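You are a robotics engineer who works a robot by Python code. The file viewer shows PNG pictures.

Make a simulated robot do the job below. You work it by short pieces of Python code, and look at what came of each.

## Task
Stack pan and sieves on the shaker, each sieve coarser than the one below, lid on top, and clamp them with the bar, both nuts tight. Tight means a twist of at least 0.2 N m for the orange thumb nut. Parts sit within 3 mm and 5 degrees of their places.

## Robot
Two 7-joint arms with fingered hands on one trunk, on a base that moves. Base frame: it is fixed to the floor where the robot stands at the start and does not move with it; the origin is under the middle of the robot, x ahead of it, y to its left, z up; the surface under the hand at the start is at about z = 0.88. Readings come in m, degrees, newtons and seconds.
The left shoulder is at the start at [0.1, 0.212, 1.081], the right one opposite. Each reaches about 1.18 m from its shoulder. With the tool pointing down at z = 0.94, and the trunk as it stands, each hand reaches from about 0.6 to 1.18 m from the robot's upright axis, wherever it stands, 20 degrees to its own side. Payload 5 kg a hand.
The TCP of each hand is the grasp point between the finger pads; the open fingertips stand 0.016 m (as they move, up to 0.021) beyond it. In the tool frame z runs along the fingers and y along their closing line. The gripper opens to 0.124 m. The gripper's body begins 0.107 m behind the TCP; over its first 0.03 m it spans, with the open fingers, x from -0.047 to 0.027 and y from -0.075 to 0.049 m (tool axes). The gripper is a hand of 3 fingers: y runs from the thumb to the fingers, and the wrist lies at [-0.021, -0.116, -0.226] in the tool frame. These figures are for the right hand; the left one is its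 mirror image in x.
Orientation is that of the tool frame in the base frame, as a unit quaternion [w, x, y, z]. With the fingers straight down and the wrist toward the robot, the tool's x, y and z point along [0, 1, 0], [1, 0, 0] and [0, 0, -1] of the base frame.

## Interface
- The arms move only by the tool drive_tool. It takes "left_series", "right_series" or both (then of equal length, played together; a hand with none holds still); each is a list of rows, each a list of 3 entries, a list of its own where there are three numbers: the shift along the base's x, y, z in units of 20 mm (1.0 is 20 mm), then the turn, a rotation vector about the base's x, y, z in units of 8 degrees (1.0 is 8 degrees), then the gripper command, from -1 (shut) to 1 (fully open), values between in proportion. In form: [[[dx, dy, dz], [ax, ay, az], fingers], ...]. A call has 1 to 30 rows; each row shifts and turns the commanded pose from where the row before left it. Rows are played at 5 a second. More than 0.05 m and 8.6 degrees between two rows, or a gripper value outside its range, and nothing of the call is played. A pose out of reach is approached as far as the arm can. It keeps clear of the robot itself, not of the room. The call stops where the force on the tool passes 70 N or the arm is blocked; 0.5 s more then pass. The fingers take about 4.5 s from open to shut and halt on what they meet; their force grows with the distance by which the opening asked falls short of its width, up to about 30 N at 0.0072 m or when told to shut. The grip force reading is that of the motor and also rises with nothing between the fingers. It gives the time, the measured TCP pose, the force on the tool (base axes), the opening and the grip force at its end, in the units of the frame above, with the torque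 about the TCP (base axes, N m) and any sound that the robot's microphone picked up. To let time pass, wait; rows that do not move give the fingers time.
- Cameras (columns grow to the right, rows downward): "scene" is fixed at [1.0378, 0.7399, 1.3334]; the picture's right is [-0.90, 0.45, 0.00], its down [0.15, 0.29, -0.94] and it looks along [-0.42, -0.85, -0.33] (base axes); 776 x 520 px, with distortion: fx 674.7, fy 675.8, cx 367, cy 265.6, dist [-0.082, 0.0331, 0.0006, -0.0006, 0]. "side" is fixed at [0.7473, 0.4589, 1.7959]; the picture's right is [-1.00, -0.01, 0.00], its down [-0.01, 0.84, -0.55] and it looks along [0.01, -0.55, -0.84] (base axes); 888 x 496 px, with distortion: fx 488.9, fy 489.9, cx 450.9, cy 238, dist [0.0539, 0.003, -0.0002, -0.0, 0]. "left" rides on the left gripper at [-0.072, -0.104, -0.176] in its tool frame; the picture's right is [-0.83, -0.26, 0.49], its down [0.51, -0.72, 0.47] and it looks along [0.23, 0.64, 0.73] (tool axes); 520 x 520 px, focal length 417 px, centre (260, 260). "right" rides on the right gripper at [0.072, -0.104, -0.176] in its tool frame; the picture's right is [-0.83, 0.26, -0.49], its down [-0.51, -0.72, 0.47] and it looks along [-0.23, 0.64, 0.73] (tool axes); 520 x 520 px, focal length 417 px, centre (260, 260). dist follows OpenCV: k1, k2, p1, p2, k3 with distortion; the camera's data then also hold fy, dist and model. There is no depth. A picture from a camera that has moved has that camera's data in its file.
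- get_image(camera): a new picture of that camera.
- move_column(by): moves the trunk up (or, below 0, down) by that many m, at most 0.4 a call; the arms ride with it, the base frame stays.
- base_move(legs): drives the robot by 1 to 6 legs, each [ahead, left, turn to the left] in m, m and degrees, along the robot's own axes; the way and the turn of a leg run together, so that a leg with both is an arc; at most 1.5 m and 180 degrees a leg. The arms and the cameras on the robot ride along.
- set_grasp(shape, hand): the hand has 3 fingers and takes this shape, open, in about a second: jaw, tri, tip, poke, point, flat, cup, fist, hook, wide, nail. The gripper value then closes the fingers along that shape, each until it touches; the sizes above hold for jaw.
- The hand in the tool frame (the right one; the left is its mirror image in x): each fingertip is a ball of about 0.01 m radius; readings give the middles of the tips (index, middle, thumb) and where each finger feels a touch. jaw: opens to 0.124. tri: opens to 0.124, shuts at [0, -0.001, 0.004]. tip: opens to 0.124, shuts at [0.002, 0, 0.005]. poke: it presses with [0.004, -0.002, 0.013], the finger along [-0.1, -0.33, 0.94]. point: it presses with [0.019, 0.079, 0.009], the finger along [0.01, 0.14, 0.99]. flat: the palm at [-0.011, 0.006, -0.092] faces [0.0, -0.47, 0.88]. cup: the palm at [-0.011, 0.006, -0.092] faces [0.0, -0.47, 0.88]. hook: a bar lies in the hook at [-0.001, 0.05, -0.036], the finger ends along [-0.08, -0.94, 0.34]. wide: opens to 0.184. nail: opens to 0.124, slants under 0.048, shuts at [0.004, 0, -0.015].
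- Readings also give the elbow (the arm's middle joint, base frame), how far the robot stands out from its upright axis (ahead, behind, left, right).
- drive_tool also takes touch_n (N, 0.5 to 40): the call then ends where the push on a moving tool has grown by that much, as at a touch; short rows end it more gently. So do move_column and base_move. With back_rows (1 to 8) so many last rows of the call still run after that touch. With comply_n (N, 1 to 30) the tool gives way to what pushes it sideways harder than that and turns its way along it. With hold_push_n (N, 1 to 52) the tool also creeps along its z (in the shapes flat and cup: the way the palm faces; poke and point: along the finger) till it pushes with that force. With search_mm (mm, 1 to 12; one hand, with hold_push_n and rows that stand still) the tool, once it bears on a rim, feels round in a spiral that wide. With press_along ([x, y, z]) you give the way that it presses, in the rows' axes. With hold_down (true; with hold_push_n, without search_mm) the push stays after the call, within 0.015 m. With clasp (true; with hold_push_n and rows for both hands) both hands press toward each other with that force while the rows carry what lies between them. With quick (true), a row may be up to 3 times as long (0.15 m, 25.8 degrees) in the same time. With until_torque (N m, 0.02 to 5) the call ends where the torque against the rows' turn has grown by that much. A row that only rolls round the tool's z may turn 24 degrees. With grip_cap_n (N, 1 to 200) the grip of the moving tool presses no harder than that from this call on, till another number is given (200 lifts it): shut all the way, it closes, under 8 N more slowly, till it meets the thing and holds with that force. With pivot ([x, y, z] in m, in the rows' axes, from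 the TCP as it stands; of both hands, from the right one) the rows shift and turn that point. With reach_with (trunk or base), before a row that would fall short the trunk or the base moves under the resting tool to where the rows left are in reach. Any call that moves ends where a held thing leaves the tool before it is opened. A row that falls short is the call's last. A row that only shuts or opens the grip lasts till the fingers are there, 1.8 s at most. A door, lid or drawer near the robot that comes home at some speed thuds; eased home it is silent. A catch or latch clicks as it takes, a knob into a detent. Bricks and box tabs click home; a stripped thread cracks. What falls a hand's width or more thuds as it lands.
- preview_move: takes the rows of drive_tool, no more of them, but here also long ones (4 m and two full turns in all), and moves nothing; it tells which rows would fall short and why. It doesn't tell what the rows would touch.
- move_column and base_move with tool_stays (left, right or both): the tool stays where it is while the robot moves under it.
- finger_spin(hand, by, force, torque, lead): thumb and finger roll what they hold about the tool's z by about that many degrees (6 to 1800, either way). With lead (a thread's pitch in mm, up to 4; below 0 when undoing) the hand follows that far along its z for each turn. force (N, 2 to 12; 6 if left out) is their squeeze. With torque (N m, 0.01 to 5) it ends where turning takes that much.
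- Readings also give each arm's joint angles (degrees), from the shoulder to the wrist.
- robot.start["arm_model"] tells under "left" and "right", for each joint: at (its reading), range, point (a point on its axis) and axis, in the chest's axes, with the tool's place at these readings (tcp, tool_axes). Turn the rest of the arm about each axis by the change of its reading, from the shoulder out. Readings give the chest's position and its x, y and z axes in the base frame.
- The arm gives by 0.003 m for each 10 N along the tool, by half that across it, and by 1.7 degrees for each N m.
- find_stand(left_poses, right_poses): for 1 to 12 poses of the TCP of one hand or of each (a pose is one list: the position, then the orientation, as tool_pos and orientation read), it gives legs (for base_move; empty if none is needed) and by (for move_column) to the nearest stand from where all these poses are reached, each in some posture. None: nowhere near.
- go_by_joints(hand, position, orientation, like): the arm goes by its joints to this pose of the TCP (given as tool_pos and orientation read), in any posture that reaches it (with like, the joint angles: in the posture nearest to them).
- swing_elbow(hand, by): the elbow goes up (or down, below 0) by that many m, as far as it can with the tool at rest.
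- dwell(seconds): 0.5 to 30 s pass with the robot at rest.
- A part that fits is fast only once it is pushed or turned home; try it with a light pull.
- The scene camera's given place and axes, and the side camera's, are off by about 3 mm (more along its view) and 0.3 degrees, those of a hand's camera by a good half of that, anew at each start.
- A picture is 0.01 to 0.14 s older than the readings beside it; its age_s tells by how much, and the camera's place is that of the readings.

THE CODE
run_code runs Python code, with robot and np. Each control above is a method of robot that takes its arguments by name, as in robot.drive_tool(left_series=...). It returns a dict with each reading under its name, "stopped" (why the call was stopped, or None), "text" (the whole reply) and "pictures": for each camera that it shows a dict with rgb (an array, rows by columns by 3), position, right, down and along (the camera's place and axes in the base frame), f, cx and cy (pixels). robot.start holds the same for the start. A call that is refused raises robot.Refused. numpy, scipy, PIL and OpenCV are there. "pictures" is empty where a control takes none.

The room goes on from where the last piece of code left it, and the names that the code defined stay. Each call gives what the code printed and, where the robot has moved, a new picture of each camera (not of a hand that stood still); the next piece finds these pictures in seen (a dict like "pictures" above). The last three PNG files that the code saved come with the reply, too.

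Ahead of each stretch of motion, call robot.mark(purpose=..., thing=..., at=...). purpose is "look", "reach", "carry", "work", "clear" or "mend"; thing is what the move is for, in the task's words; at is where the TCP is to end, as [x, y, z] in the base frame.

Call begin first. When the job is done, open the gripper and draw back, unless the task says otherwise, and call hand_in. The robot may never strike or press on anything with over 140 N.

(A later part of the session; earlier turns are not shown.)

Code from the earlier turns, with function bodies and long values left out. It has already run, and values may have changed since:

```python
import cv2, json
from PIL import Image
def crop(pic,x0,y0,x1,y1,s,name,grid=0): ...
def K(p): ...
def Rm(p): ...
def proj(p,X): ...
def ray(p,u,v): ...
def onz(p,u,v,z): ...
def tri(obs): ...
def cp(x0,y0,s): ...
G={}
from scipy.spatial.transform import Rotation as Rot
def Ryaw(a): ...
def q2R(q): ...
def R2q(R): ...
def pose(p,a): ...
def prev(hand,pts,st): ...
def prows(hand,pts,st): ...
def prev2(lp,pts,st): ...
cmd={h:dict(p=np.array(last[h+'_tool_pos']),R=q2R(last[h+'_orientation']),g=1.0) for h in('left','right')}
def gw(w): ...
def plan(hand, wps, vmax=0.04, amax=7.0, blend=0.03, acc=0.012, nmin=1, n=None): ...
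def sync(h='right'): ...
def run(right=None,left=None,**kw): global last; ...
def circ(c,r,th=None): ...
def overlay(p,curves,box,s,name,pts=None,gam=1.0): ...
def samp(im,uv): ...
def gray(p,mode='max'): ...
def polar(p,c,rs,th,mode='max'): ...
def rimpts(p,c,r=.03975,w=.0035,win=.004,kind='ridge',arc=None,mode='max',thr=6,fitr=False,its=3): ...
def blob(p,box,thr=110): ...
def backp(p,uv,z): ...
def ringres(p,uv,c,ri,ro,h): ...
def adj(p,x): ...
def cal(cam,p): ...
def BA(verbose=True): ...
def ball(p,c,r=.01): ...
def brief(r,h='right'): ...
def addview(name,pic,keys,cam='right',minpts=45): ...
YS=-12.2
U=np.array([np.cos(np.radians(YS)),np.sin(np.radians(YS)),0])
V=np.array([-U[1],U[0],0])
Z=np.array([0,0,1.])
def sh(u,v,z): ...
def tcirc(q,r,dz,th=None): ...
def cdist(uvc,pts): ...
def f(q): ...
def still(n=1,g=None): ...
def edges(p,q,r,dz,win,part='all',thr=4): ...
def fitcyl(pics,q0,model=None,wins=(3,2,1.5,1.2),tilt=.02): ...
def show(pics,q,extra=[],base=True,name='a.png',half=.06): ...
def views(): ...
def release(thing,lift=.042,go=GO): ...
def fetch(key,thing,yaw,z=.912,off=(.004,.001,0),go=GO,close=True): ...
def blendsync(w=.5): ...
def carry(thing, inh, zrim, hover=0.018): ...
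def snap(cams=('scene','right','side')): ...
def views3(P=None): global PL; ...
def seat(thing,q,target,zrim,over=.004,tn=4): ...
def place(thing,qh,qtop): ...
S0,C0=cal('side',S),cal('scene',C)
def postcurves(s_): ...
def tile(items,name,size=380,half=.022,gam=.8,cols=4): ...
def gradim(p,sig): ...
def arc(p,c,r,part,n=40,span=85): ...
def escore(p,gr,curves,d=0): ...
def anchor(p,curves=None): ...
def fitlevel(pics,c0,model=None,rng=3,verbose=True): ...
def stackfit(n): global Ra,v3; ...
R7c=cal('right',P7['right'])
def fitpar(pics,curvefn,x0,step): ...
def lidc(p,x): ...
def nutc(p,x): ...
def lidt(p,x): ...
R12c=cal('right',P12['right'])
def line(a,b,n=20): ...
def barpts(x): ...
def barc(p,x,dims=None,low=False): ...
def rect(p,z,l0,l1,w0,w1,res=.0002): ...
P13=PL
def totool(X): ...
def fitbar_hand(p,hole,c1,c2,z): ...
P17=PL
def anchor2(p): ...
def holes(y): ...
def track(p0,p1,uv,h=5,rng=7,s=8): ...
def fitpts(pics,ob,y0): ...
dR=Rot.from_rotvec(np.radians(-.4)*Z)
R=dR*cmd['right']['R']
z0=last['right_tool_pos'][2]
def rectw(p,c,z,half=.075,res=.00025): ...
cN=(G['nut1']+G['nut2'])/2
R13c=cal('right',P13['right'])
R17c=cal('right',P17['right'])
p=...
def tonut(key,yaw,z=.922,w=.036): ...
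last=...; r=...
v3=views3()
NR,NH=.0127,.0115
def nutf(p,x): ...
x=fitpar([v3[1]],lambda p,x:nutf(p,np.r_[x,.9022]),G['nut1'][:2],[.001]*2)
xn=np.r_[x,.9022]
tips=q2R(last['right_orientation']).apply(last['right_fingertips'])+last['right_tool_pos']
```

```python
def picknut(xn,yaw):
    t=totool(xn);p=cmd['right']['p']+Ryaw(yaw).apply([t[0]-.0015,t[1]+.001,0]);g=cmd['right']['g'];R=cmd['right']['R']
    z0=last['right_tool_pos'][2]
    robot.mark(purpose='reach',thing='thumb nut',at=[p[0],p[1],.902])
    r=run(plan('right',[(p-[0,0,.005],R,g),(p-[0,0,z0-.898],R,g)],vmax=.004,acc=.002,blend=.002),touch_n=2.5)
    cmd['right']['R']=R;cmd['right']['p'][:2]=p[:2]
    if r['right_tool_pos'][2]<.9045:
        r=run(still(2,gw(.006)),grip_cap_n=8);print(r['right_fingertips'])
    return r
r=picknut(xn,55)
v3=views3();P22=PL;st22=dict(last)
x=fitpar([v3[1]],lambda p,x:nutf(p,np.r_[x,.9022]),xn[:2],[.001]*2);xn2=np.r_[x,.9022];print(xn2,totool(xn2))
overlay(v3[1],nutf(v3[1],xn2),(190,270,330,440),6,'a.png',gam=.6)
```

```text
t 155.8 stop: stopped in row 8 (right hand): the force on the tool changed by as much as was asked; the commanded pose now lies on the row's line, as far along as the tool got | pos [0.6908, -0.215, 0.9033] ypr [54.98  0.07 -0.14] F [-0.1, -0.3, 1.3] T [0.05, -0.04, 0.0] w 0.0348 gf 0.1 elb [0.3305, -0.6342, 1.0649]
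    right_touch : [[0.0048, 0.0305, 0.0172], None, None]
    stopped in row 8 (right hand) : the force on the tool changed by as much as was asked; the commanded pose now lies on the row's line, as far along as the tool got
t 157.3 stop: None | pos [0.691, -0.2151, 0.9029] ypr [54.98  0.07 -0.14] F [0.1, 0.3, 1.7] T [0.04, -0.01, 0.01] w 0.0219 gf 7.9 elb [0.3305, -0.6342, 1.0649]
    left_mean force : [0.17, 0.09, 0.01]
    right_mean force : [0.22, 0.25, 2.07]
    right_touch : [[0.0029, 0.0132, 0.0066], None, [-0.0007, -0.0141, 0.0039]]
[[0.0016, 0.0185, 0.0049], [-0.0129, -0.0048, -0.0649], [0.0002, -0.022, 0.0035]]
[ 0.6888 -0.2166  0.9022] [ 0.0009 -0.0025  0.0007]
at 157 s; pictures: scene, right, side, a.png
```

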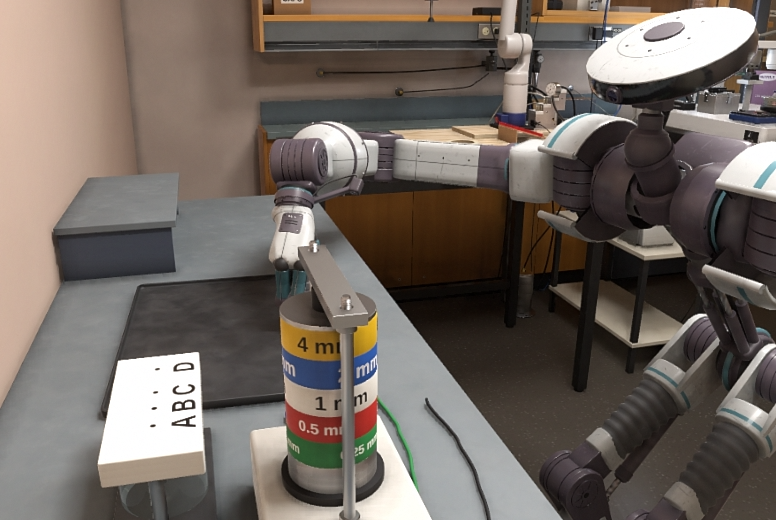

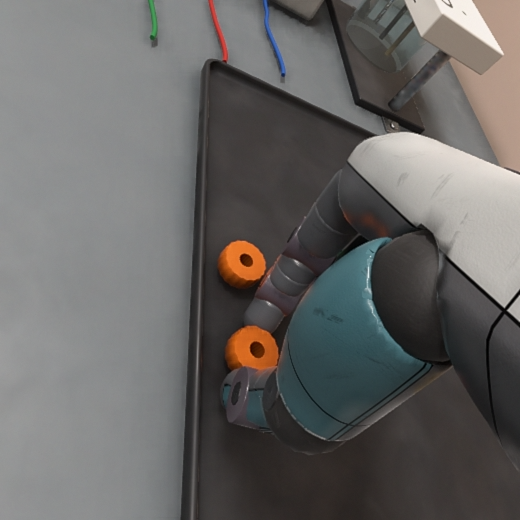

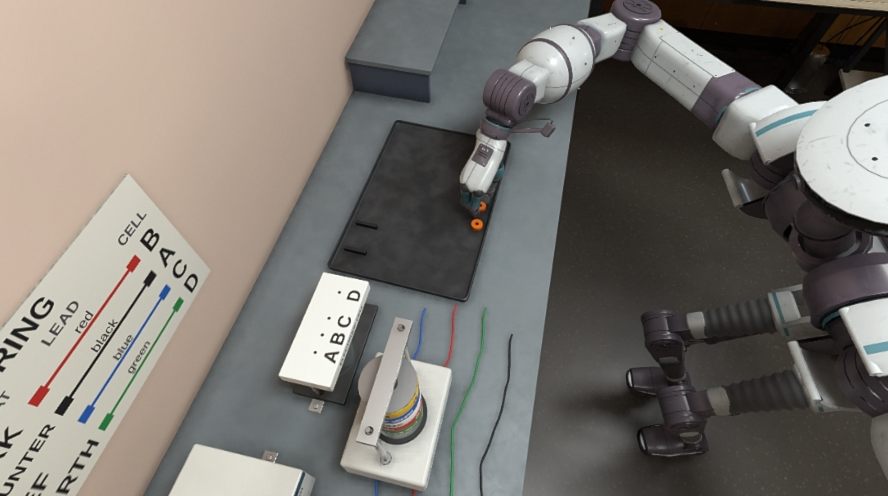

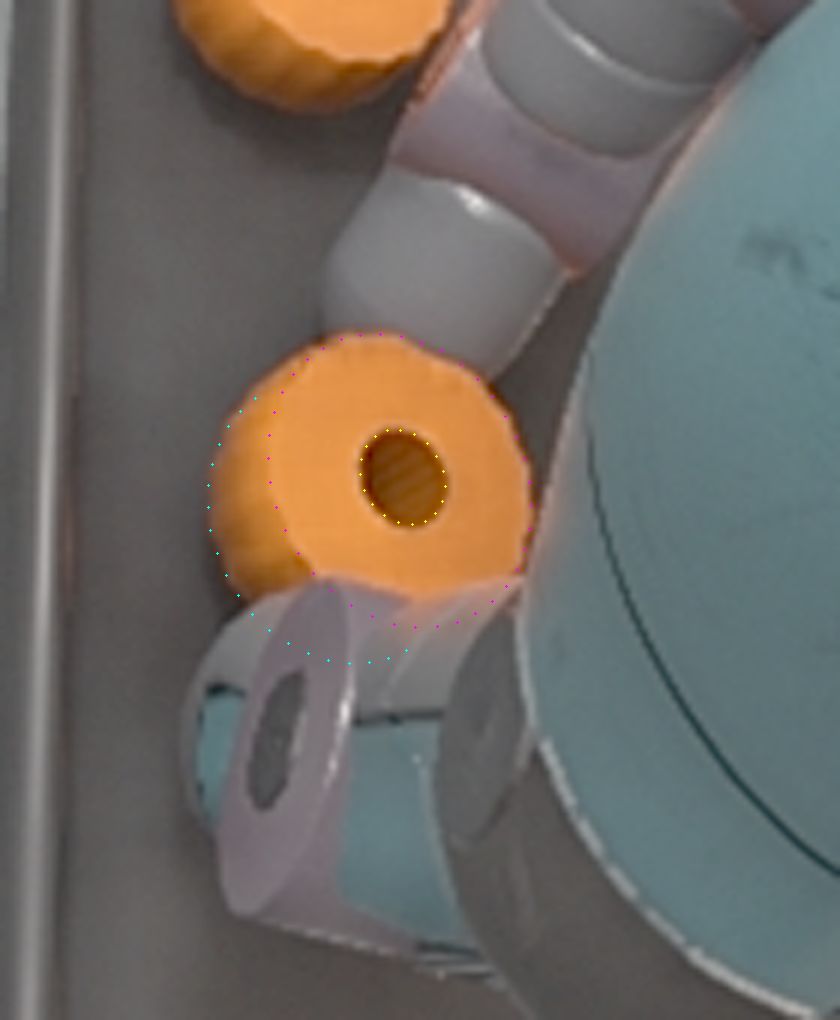

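```python
def carrynut(s_,inn,hover=.006):
    blendsync(.7);p=cmd['right']['p'].copy();g=cmd['right']['g']
    end=G[f'post{s_}_top']+[0,0,.0165+hover]-Ryaw(YS).apply(inn)+[.0007,.0017,0]
    robot.mark(purpose='carry',thing='thumb nut',at=(end-[0,0,hover+.002]).tolist())
    rows=plan('right',[(p+[0,0,.06],cmd['right']['R'],g),(end-.04*U-(.2 if s_=='L' else .12)*V+[0,0,.018],YS,g),(end+[0,0,.025],YS,g),(end,YS,g)],vmax=.045,acc=.009,blend=[.035,.07,.022])
    pv=robot.preview_move(right_series=rows)['text'];print(len(rows),pv)
    if 'every row' in pv: return run(rows)
inn=totool(xn2)
r=carrynut('L',inn);print(r['right_joint angles'])
v3=views3();P23=PL
Ra=anchor2(v3[1]);pics=[v3[0],Ra,v3[2]]
x0=q2R(last['right_orientation']).apply(inn)+last['right_tool_pos']+Ra['position']-v3[1]['position']
def nutt(p,x):
    R=Rot.from_rotvec([x[3],x[4],0]);return [R.apply(c-x[:3])+x[:3] for c in nutf(p,x)]
def nutrep(x,s_):
    bt=x[:3]+Rot.from_rotvec([x[3],x[4],0]).apply([0,0,-.015]);d=bt-G[f'post{s_}_top']
    print('top',x[:3],'tilt',np.degrees(x[3:]),'bottom off u,v,z',np.round(np.array([d@U,d@V,d[2]])*1e3,2));return d
xt=fitpar(pics,nutt,np.r_[x0,0,0],[.001]*3+[.03]*2);nutrep(np.r_[x0,0,0],'L');d=nutrep(xt,'L')
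tile([(p,xt[:3]-[0,0,.01],nutt(p,xt)+[circ(G['postL_top'],.003)]) for p in pics],'a.png',size=560,half=.03,cols=3,gam=.7)
```

```text
21 every row is in reach
right fingertips at the last pose, as now bent (base frame): [[0.87, 0.322, 1.172], [0.844, 0.312, 1.242], [0.83, 0.328, 1.174]]
t 162.0 stop: None | pos [0.8518, 0.3246, 1.1784] ypr [-12.34  -0.16   0.02] F [0.0, 0.6, -0.3] T [-0.01, -0.01, 0.02] w 0.0219 gf 7.9 elb [0.4978, -0.0235, 1.2664]
    right_touch : [[0.0028, 0.0117, 0.0052], None, [0.0004, -0.0139, 0.0033]]
[151.5, -19.1, -84.2, 38.1, 71.7, -93.5, 66.8]
anchor mm [0.6 0.5 0.8]
top [0.8502 0.3266 1.1785] tilt [0. 0.] bottom off u,v,z [0.17 3.46 8.54]
top [0.849  0.3256 1.178 ] tilt [ 2.1039 -0.0882] bottom off u,v,z [-0.88  2.8   8.03]
at 162 s; pictures: scene, right, side, a.png
```

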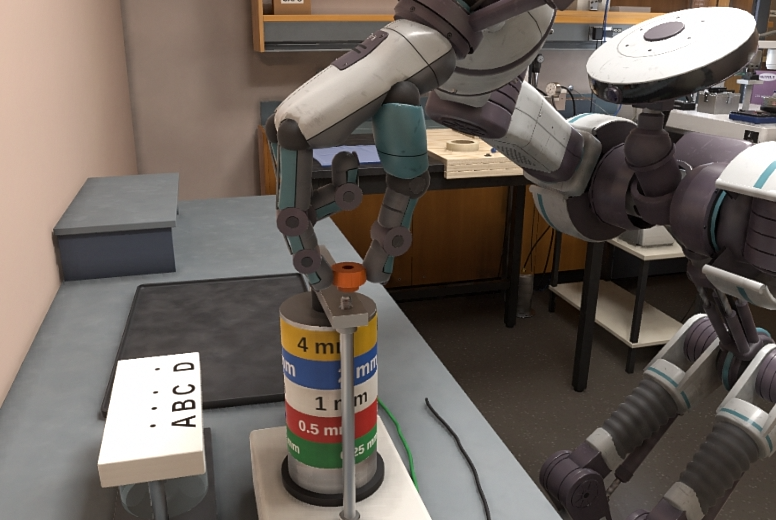

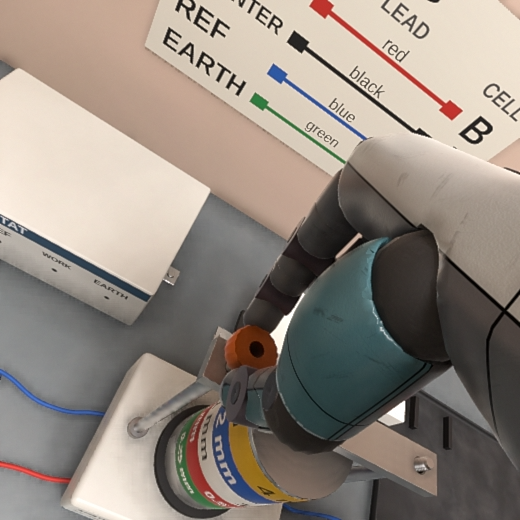

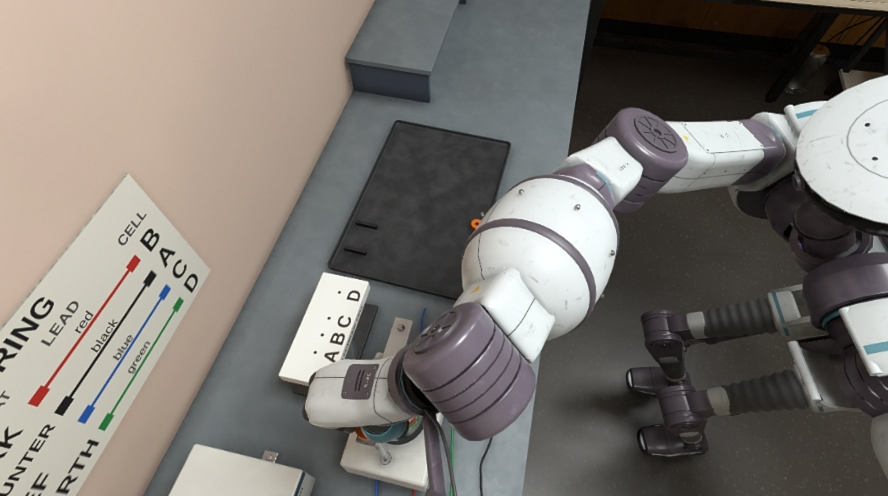

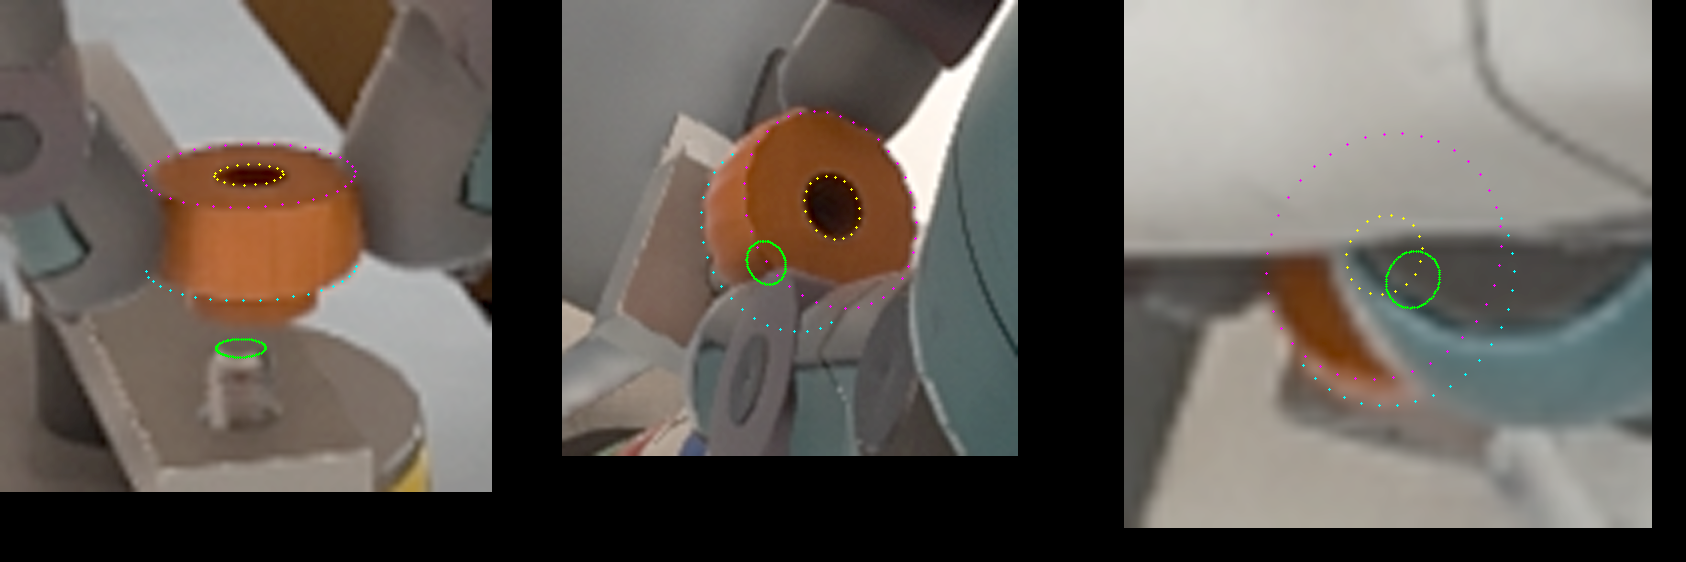

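```python
ybar=np.r_[G['ring'][:2],1.1458,np.radians(YS-90),0,0]
Pq=[cal('scene',P22['scene']),cal('side',P22['side'])]
ybar=fitpar(Pq,lambda p,y:barc(p,np.r_[y[:4],0,0])[:4],ybar[:4],[.0005]*3+[.003]);ybar=np.r_[ybar,0,0];print(ybar);holes(ybar)
cs=barc(0,ybar)[:4]+[circ(G['postR_top']+[0,0,.0005],.0031),circ(G['postL_top']+[0,0,.0005],.0031),circ(G['postL_base'],.008),circ(G['ring']-[0,0,.0033],.048)]
overlay(Ra,cs,(110,310,270,450),6,'a.png',gam=.8)
overlay(Ra,cs,(360,420,450,505),8,'b.png',gam=.8)
tile([(p,G['postL_top']-[0,0,.01],cs) for p in Pq]+[(p,G['postR_top']-[0,0,.01],cs) for p in Pq],'c.png',size=420,half=.025)
xl0=fitpar(pics,lambda p,x:nutf(p,x),xt[:3],[.001]*3);nutrep(np.r_[xl0,0,0],'L')
```

```text
[ 0.8337  0.2541  1.1455 -1.7873  0.      0.    ]
L u,v,z mm [ -0.36  -0.87 -17.45]
R u,v,z mm [ -0.75  -1.18 -17.45]
[-102.4021    0.        0.    ]
top [0.8489 0.3256 1.178 ] tilt [0. 0.] bottom off u,v,z [-0.84  2.29  7.98]
at 162 s; pictures: a.png, b.png, c.png
```

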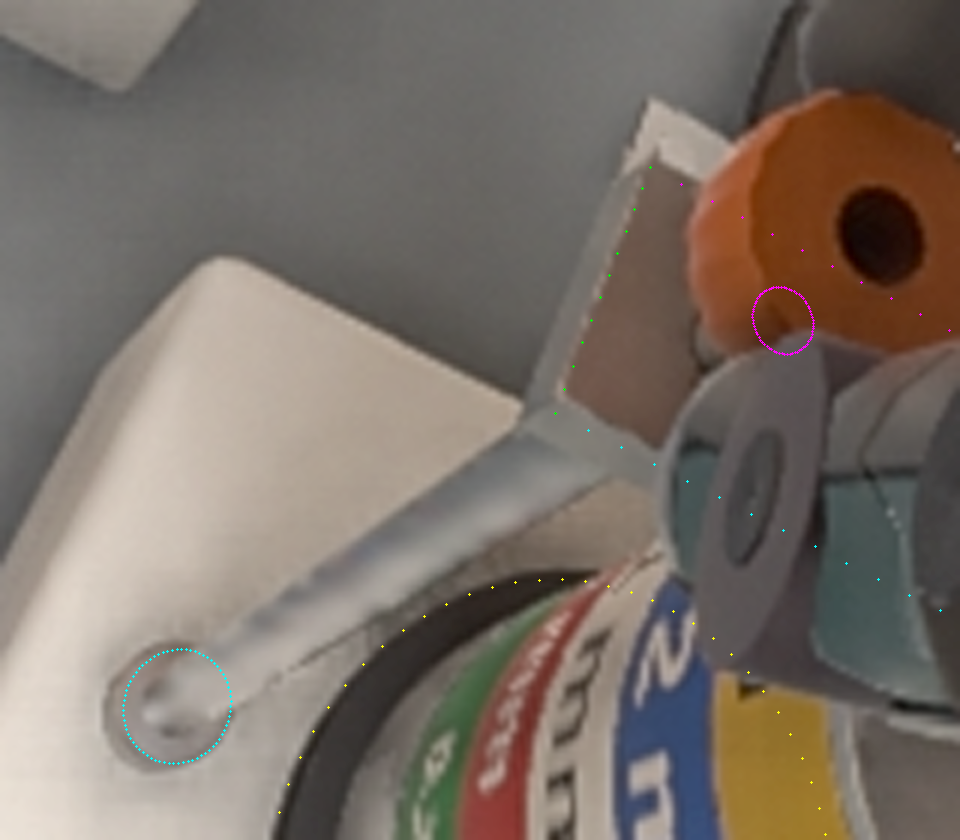

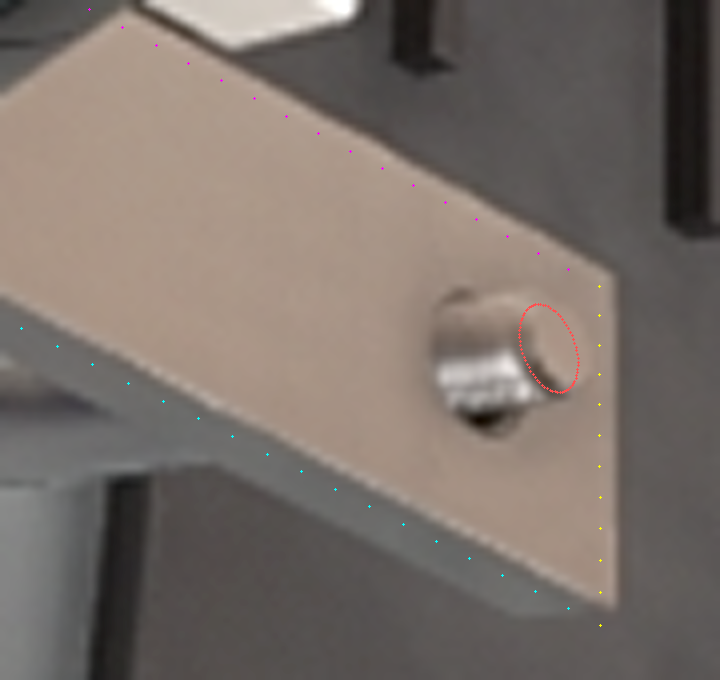

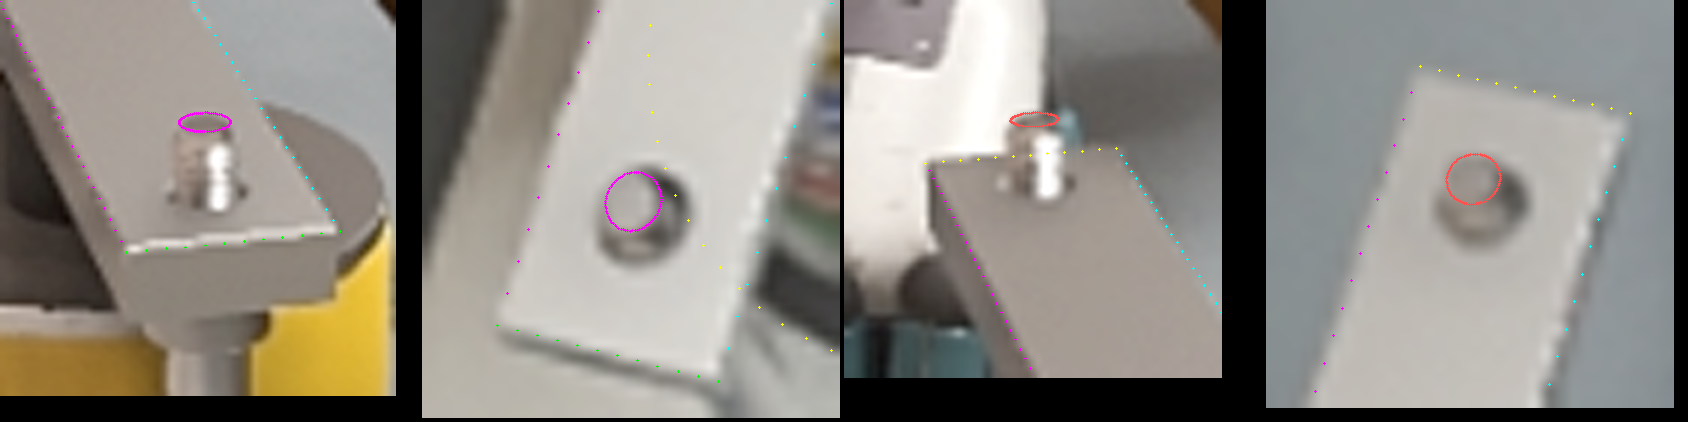

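```python
def setnut(du,dv,dz):
    R=cmd['right']['R'];g=cmd['right']['g'];p=cmd['right']['p']-du*U-dv*V;z0=last['right_tool_pos'][2]
    robot.mark(purpose='carry',thing='thumb nut',at=(p-[0,0,dz+.002]).tolist())
    r=run(plan('right',[(p-[0,0,.003],R,g),(p-[0,0,dz+.009],R,g)],vmax=.002,acc=.0015,blend=.001),touch_n=2)
    cmd['right']['p'][:2]=p[:2];cmd['right']['R']=R;print('down',z0-last['right_tool_pos'][2]);return r
def looknut(s_,name='a.png',z=None):
    global v3,Ra,pics
    v3=views3();Ra=anchor2(v3[1]);pics=[v3[0],Ra,v3[2]]
    z=z or last['right_tool_pos'][2]-inn[2]
    xt=fitpar(pics,nutt,np.r_[G[f'post{s_}_top'][:2],z,0,0],[.001]*3+[.03]*2);nutrep(xt,s_)
    tile([(p,xt[:3]-[0,0,.01],nutt(p,xt)+[circ(G[f'post{s_}_top'],.003)]) for p in pics],name,size=560,half=.03,cols=3,gam=.7);return xt
r=setnut(-.00085,.0026,.008)
xt=looknut('L')
```

```text
t 164.1 stop: stopped in row 8 (right hand): the force on the tool changed by as much as was asked; the commanded pose now lies on the row's line, as far along as the tool got | pos [0.8511, 0.3216, 1.1671] ypr [-12.34   0.     0.  ] F [0.9, 1.8, -0.9] T [0.01, 0.0, 0.03] w 0.0216 gf 7.9 elb [0.5036, -0.0307, 1.2602]
    right_touch : [[0.003, 0.0119, 0.0046], None, [-0.0003, -0.0133, 0.0029]]
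    stopped in row 8 (right hand) : the force on the tool changed by as much as was asked; the commanded pose now lies on the row's line, as far along as the tool got
down 0.011299999999999866
anchor mm [-0.5 -1.5  0.3]
top [0.8495 0.3235 1.1672] tilt [2.6165 0.853 ] bottom off u,v,z [-0.23  0.97 -2.75]
at 164 s; pictures: scene, right, side, a.png
```

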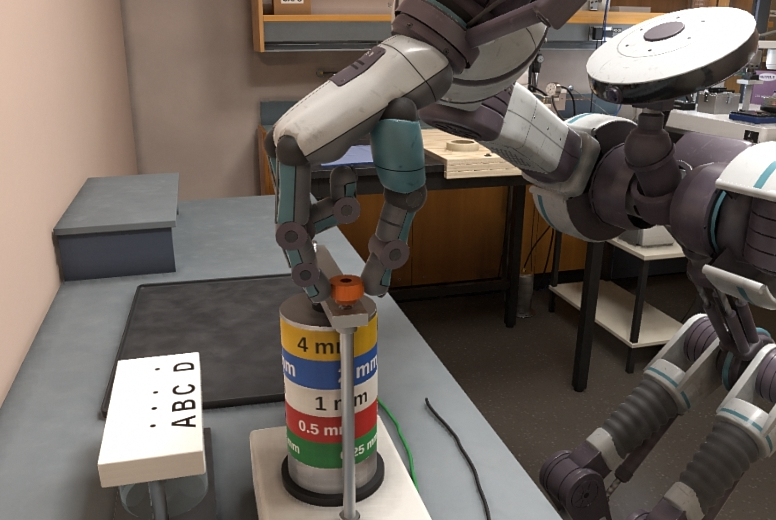

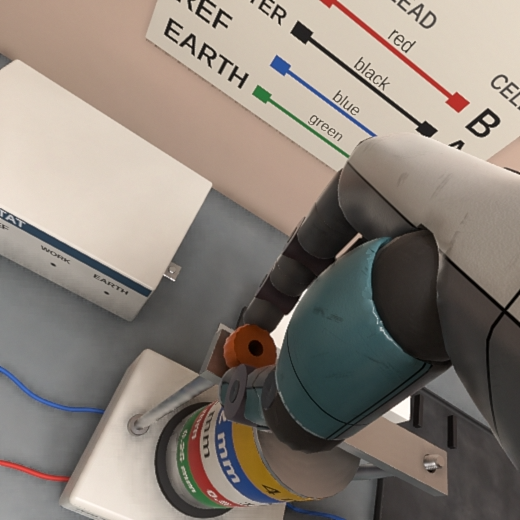

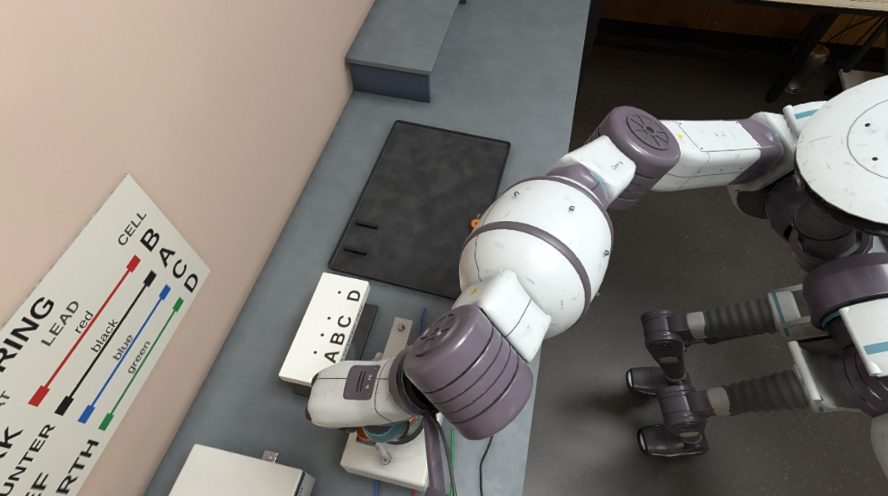

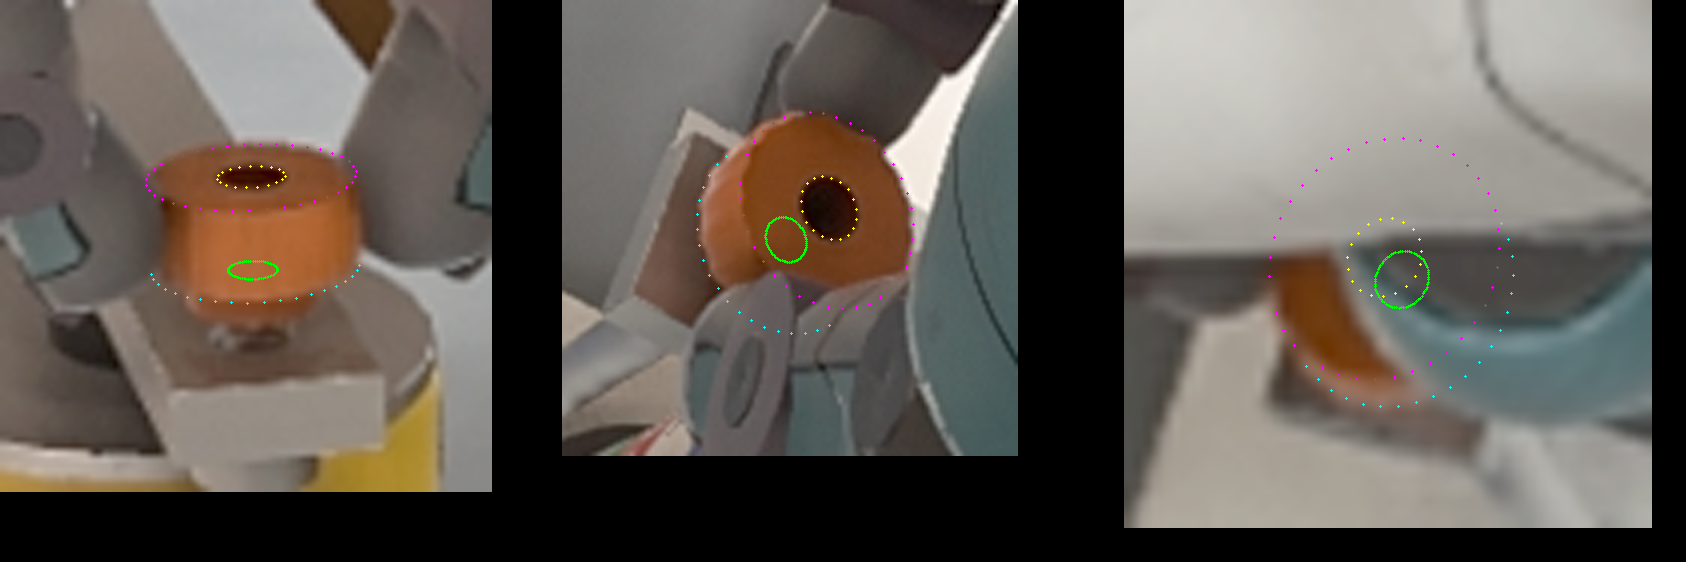

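```python
def spin(by,**kw):
    global last
    robot.mark(purpose='work',thing='thumb nut',at=[float(a) for a in np.r_[last['right_tool_pos'][:2],1.162]])
    r=robot.finger_spin(hand='right',by=by,**kw);last={**last,**r};sync();brief(r);print(r['right_fingertips']);cmd['right']['g']=gw(r['right_gripper_width']);return r
r=spin(540,lead=1.25,torque=.28)
xt=looknut('L',z=xt[2]-.0015)
```

```text
t 192.3 stop: None | pos [0.851, 0.3198, 1.1661] ypr [-12.34   0.     0.  ] F [-0.3, 0.5, 0.2] T [0.01, 0.01, -0.01] w 0.0245 gf 0.1 elb [0.5058, -0.033, 1.2618]
    fingers rolled : 538.0
    strokes : 14
[[0.0102, 0.0216, 0.005], [-0.0141, -0.0027, -0.0617], [-0.0075, -0.0239, 0.0027]]
anchor mm [ 0.6 -1.2  0.1]
top [0.8494 0.3233 1.1643] tilt [2.232  0.5995] bottom off u,v,z [-0.14  0.65 -5.67]
at 192 s; pictures: scene, side, a.png
```

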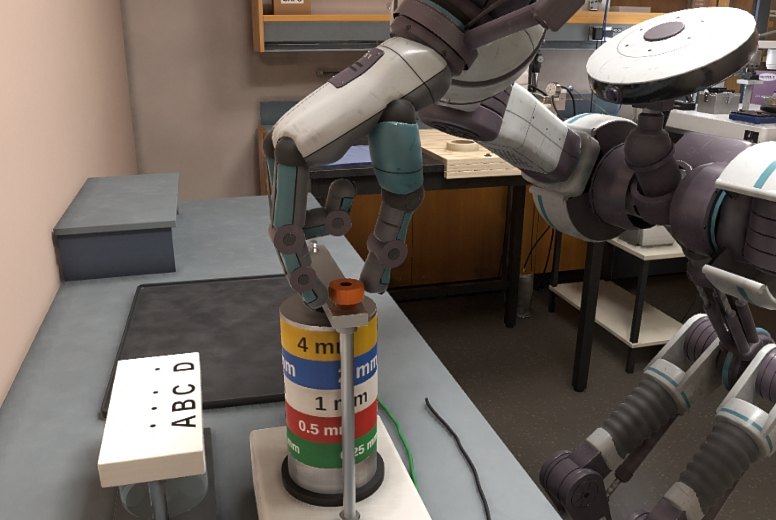

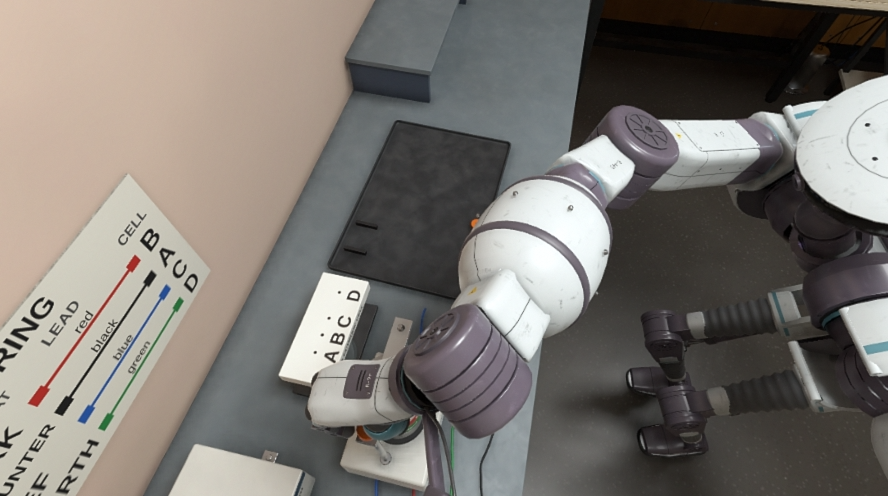

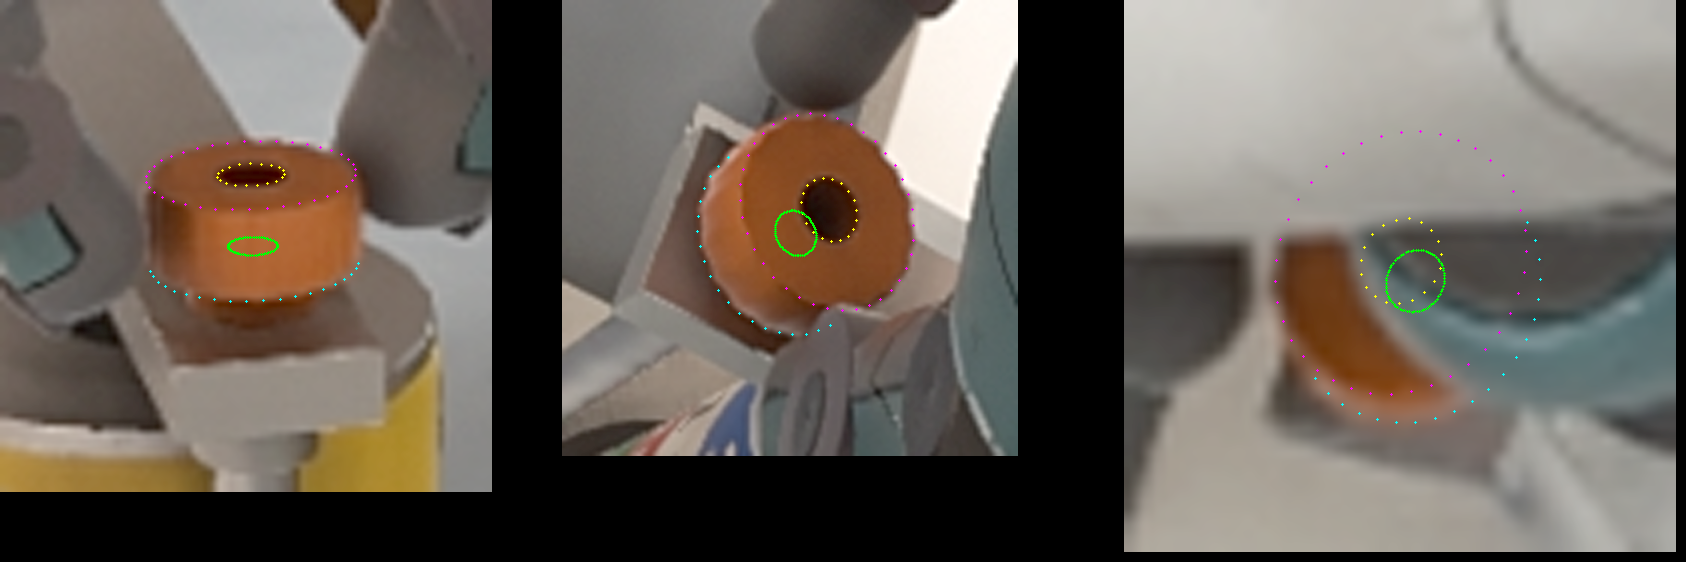

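```python
print('nut in hand',totool(xt[:3]-(Ra['position']-v3[1]['position'])))
p=cmd['right']['p']-[0,0,.0015]
robot.mark(purpose='work',thing='thumb nut',at=[p[0],p[1],1.162])
r=run([[[0,0,-.0015/.02],[0,0,0],gw(.0258)]])
r=spin(900,lead=1.9,torque=.28);print(r['text'])
xt=looknut('L',z=1.1618)
```

```text
nut in hand [ 0.0041 -0.0031  0.0018]
t 193.0 stop: None | pos [0.851, 0.3213, 1.1646] ypr [-12.34  -0.16   0.02] F [0.7, -0.1, 0.2] T [0.0, 0.01, -0.01] w 0.0258 gf 0.1 elb [0.5053, -0.0313, 1.261]
t 260.3 stop: None | pos [0.8426, 0.3162, 1.1619] ypr [-3.24  0.56 -0.42] F [0.0, -0.5, -0.6] T [0.01, 0.02, 0.01] w 0.0549 gf 0.1 elb [0.5344, -0.0493, 1.2024]
    left_mean force : [0.11, 0.13, 0.07]
    right_mean force : [-0.93, -1.3, 0.03]
    fingers rolled : 710.0
    strokes : 16
[[0.0008, 0.0391, 0.0051], [-0.0136, -0.0041, -0.0575], [0.0003, -0.0357, 0.0027]]
time_s: 260.3
left_tool_pos: [0.578, 0.5594, 1.1495]
left_orientation: [0.0, 0.707, 0.707, 0.001]
left_ft_force: [-0.6, 0.6, 0.1]
left_mean force: [0.11, 0.13, 0.07]
left_ft_torque: [-0.01, 0.02, 0.01]
left_gripper_width: 0.1238
left_finger_force: 0.0
left_shape: jaw
left_fingertips: [[-0.0088, 0.0715, 0.0034], [0.0158, 0.0703, 0.0053], [0.0001, -0.0724, 0.0017]]
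left_joint angles: [125.2, 89.8, -49.9, 108.8, 90.5, -91.9, 19.0]
left_elbow: [0.1308, 0.691, 1.1015]
right_tool_pos: [0.8426, 0.3162, 1.1619]
right_orientation: [-0.001, 0.727, 0.687, -0.006]
right_ft_force: [0.0, -0.5, -0.6]
right_mean force: [-0.93, -1.3, 0.03]
right_ft_torque: [0.01, 0.02, 0.01]
right_gripper_width: 0.0549
right_finger_force: 0.1
right_shape: tip
right_fingertips: [[0.0008, 0.0391, 0.0051], [-0.0136, -0.0041, -0.0575], [0.0003, -0.0357, 0.0027]]
right_joint angles: [139.7, -16.0, -63.2, 48.5, 49.9, -99.5, 58.6]
right_elbow: [0.5344, -0.0493, 1.2024]
trunk travel left (down, up): [-0.269, 0.294]
robot x, y, heading: [-0.002, 0.0005, -0.2]
stands out: [0.91, 0.298, 0.763, 0.293]
chest position: [0.0848, 0.0002, 1.0939]
chest axes: [[0.805, 0.0, -0.5932], [0.0, 1.0, 0.0], [0.5932, 0.0, 0.805]]
fingers rolled: 710.0
strokes: 16
anchor mm [-0.6 -1.5  1.3]
top [0.8496 0.3232 1.1623] tilt [ 1.4445 -0.7451] bottom off u,v,z [ 0.43  0.5  -7.69]
at 260 s; pictures: scene, right, side, a.png
```

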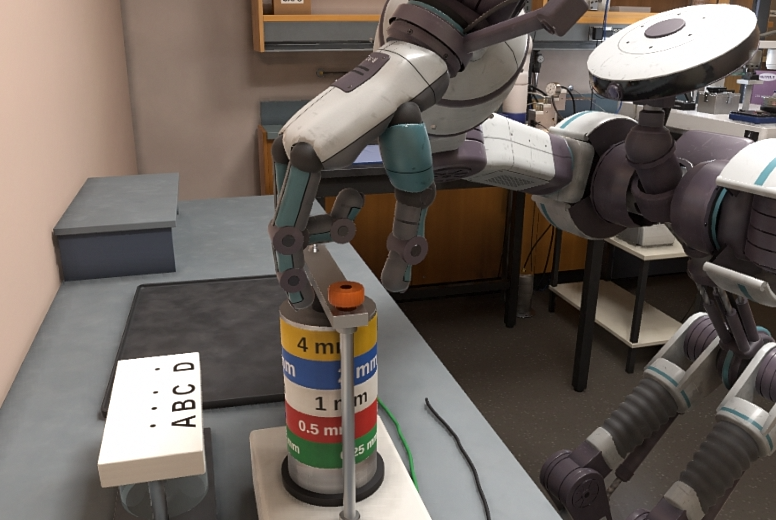

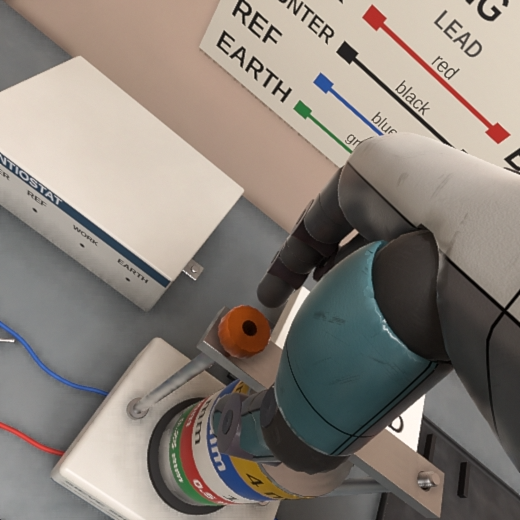

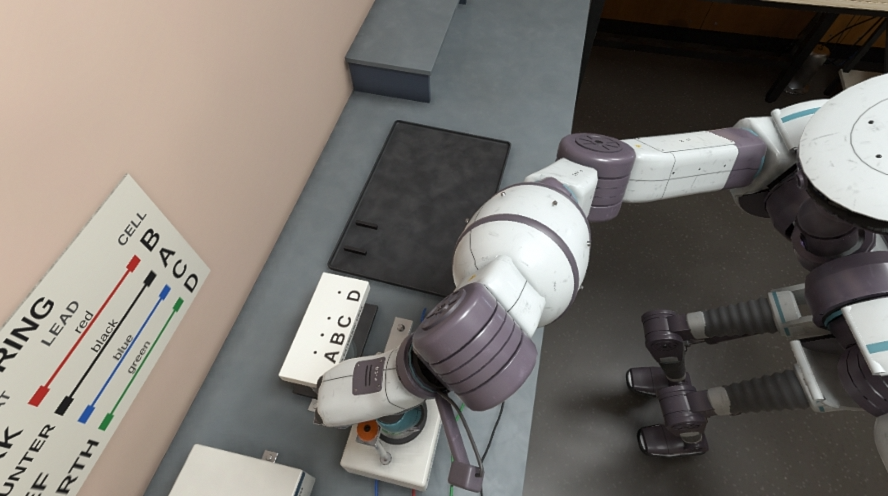

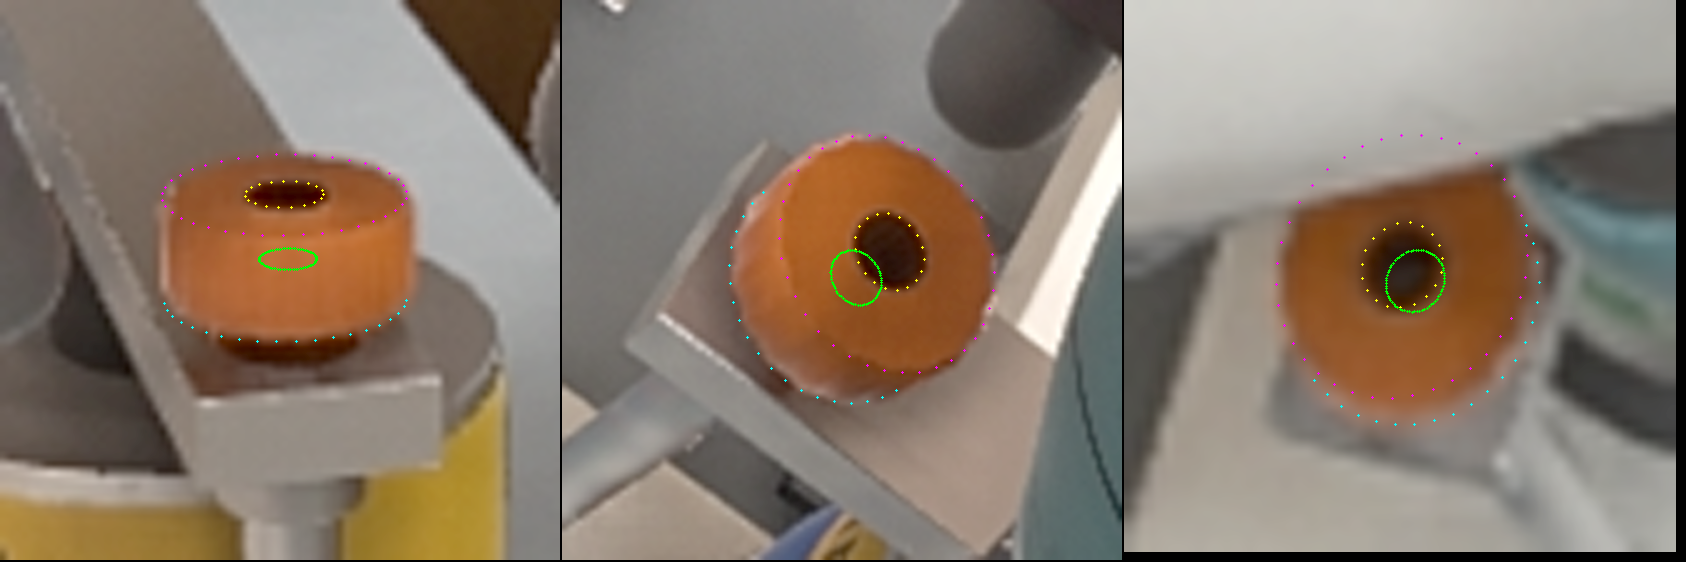

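```python
def recentre(xt,yaw,dz=.0015,w=.034):
    sync();nut=xt[:3]-(Ra['position']-v3[1]['position']);print('nut in hand',totool(nut))
    p=nut-Ryaw(yaw).apply([.0012,-.0022,-dz])
    robot.mark(purpose='work',thing='thumb nut',at=p.tolist())
    return run(plan('right',[(p,yaw,gw(w))],vmax=.02,amax=5,acc=.008))
r=recentre(xt,8)
r=run(still(2,-1),grip_cap_n=25);print(r['right_fingertips'])
xt=looknut('L',z=1.162);print(totool(xt[:3]-(Ra['position']-v3[1]['position'])));PA=PL
```

```text
nut in hand [0.009  0.0071 0.0007]
t 261.8 stop: None | pos [0.8529, 0.3231, 1.1595] ypr [ 7.7  -0.08 -0.09] F [1.4, 0.2, 0.6] T [-0.01, 0.05, 0.01] w 0.0364 gf 0.6 elb [0.5367, -0.0691, 1.2245]
t 263.5 stop: None | pos [0.8531, 0.3246, 1.1602] ypr [7.7  0.08 0.09] F [-1.4, 0.7, 0.9] T [0.01, -0.01, -0.05] w 0.021 gf 25.1 elb [0.5383, -0.0711, 1.2212]
    left_mean force : [0.19, -0.1, -0.09]
    right_mean force : [-0.44, 0.23, 0.15]
    right_touch : [[0.0007, 0.011, 0.0051], None, [-0.0006, -0.0143, 0.0027]]
[[0.0016, 0.0168, 0.0047], [-0.0127, -0.0045, -0.0656], [-0.0002, -0.0221, 0.0034]]
anchor mm [1.6 0.1 1.8]
top [0.8506 0.3237 1.1625] tilt [ 2.0128 -1.6759] bottom off u,v,z [ 1.53  1.33 -7.48]
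[-0.0005 -0.0042 -0.0005]
at 264 s; pictures: scene, right, side, a.png
```

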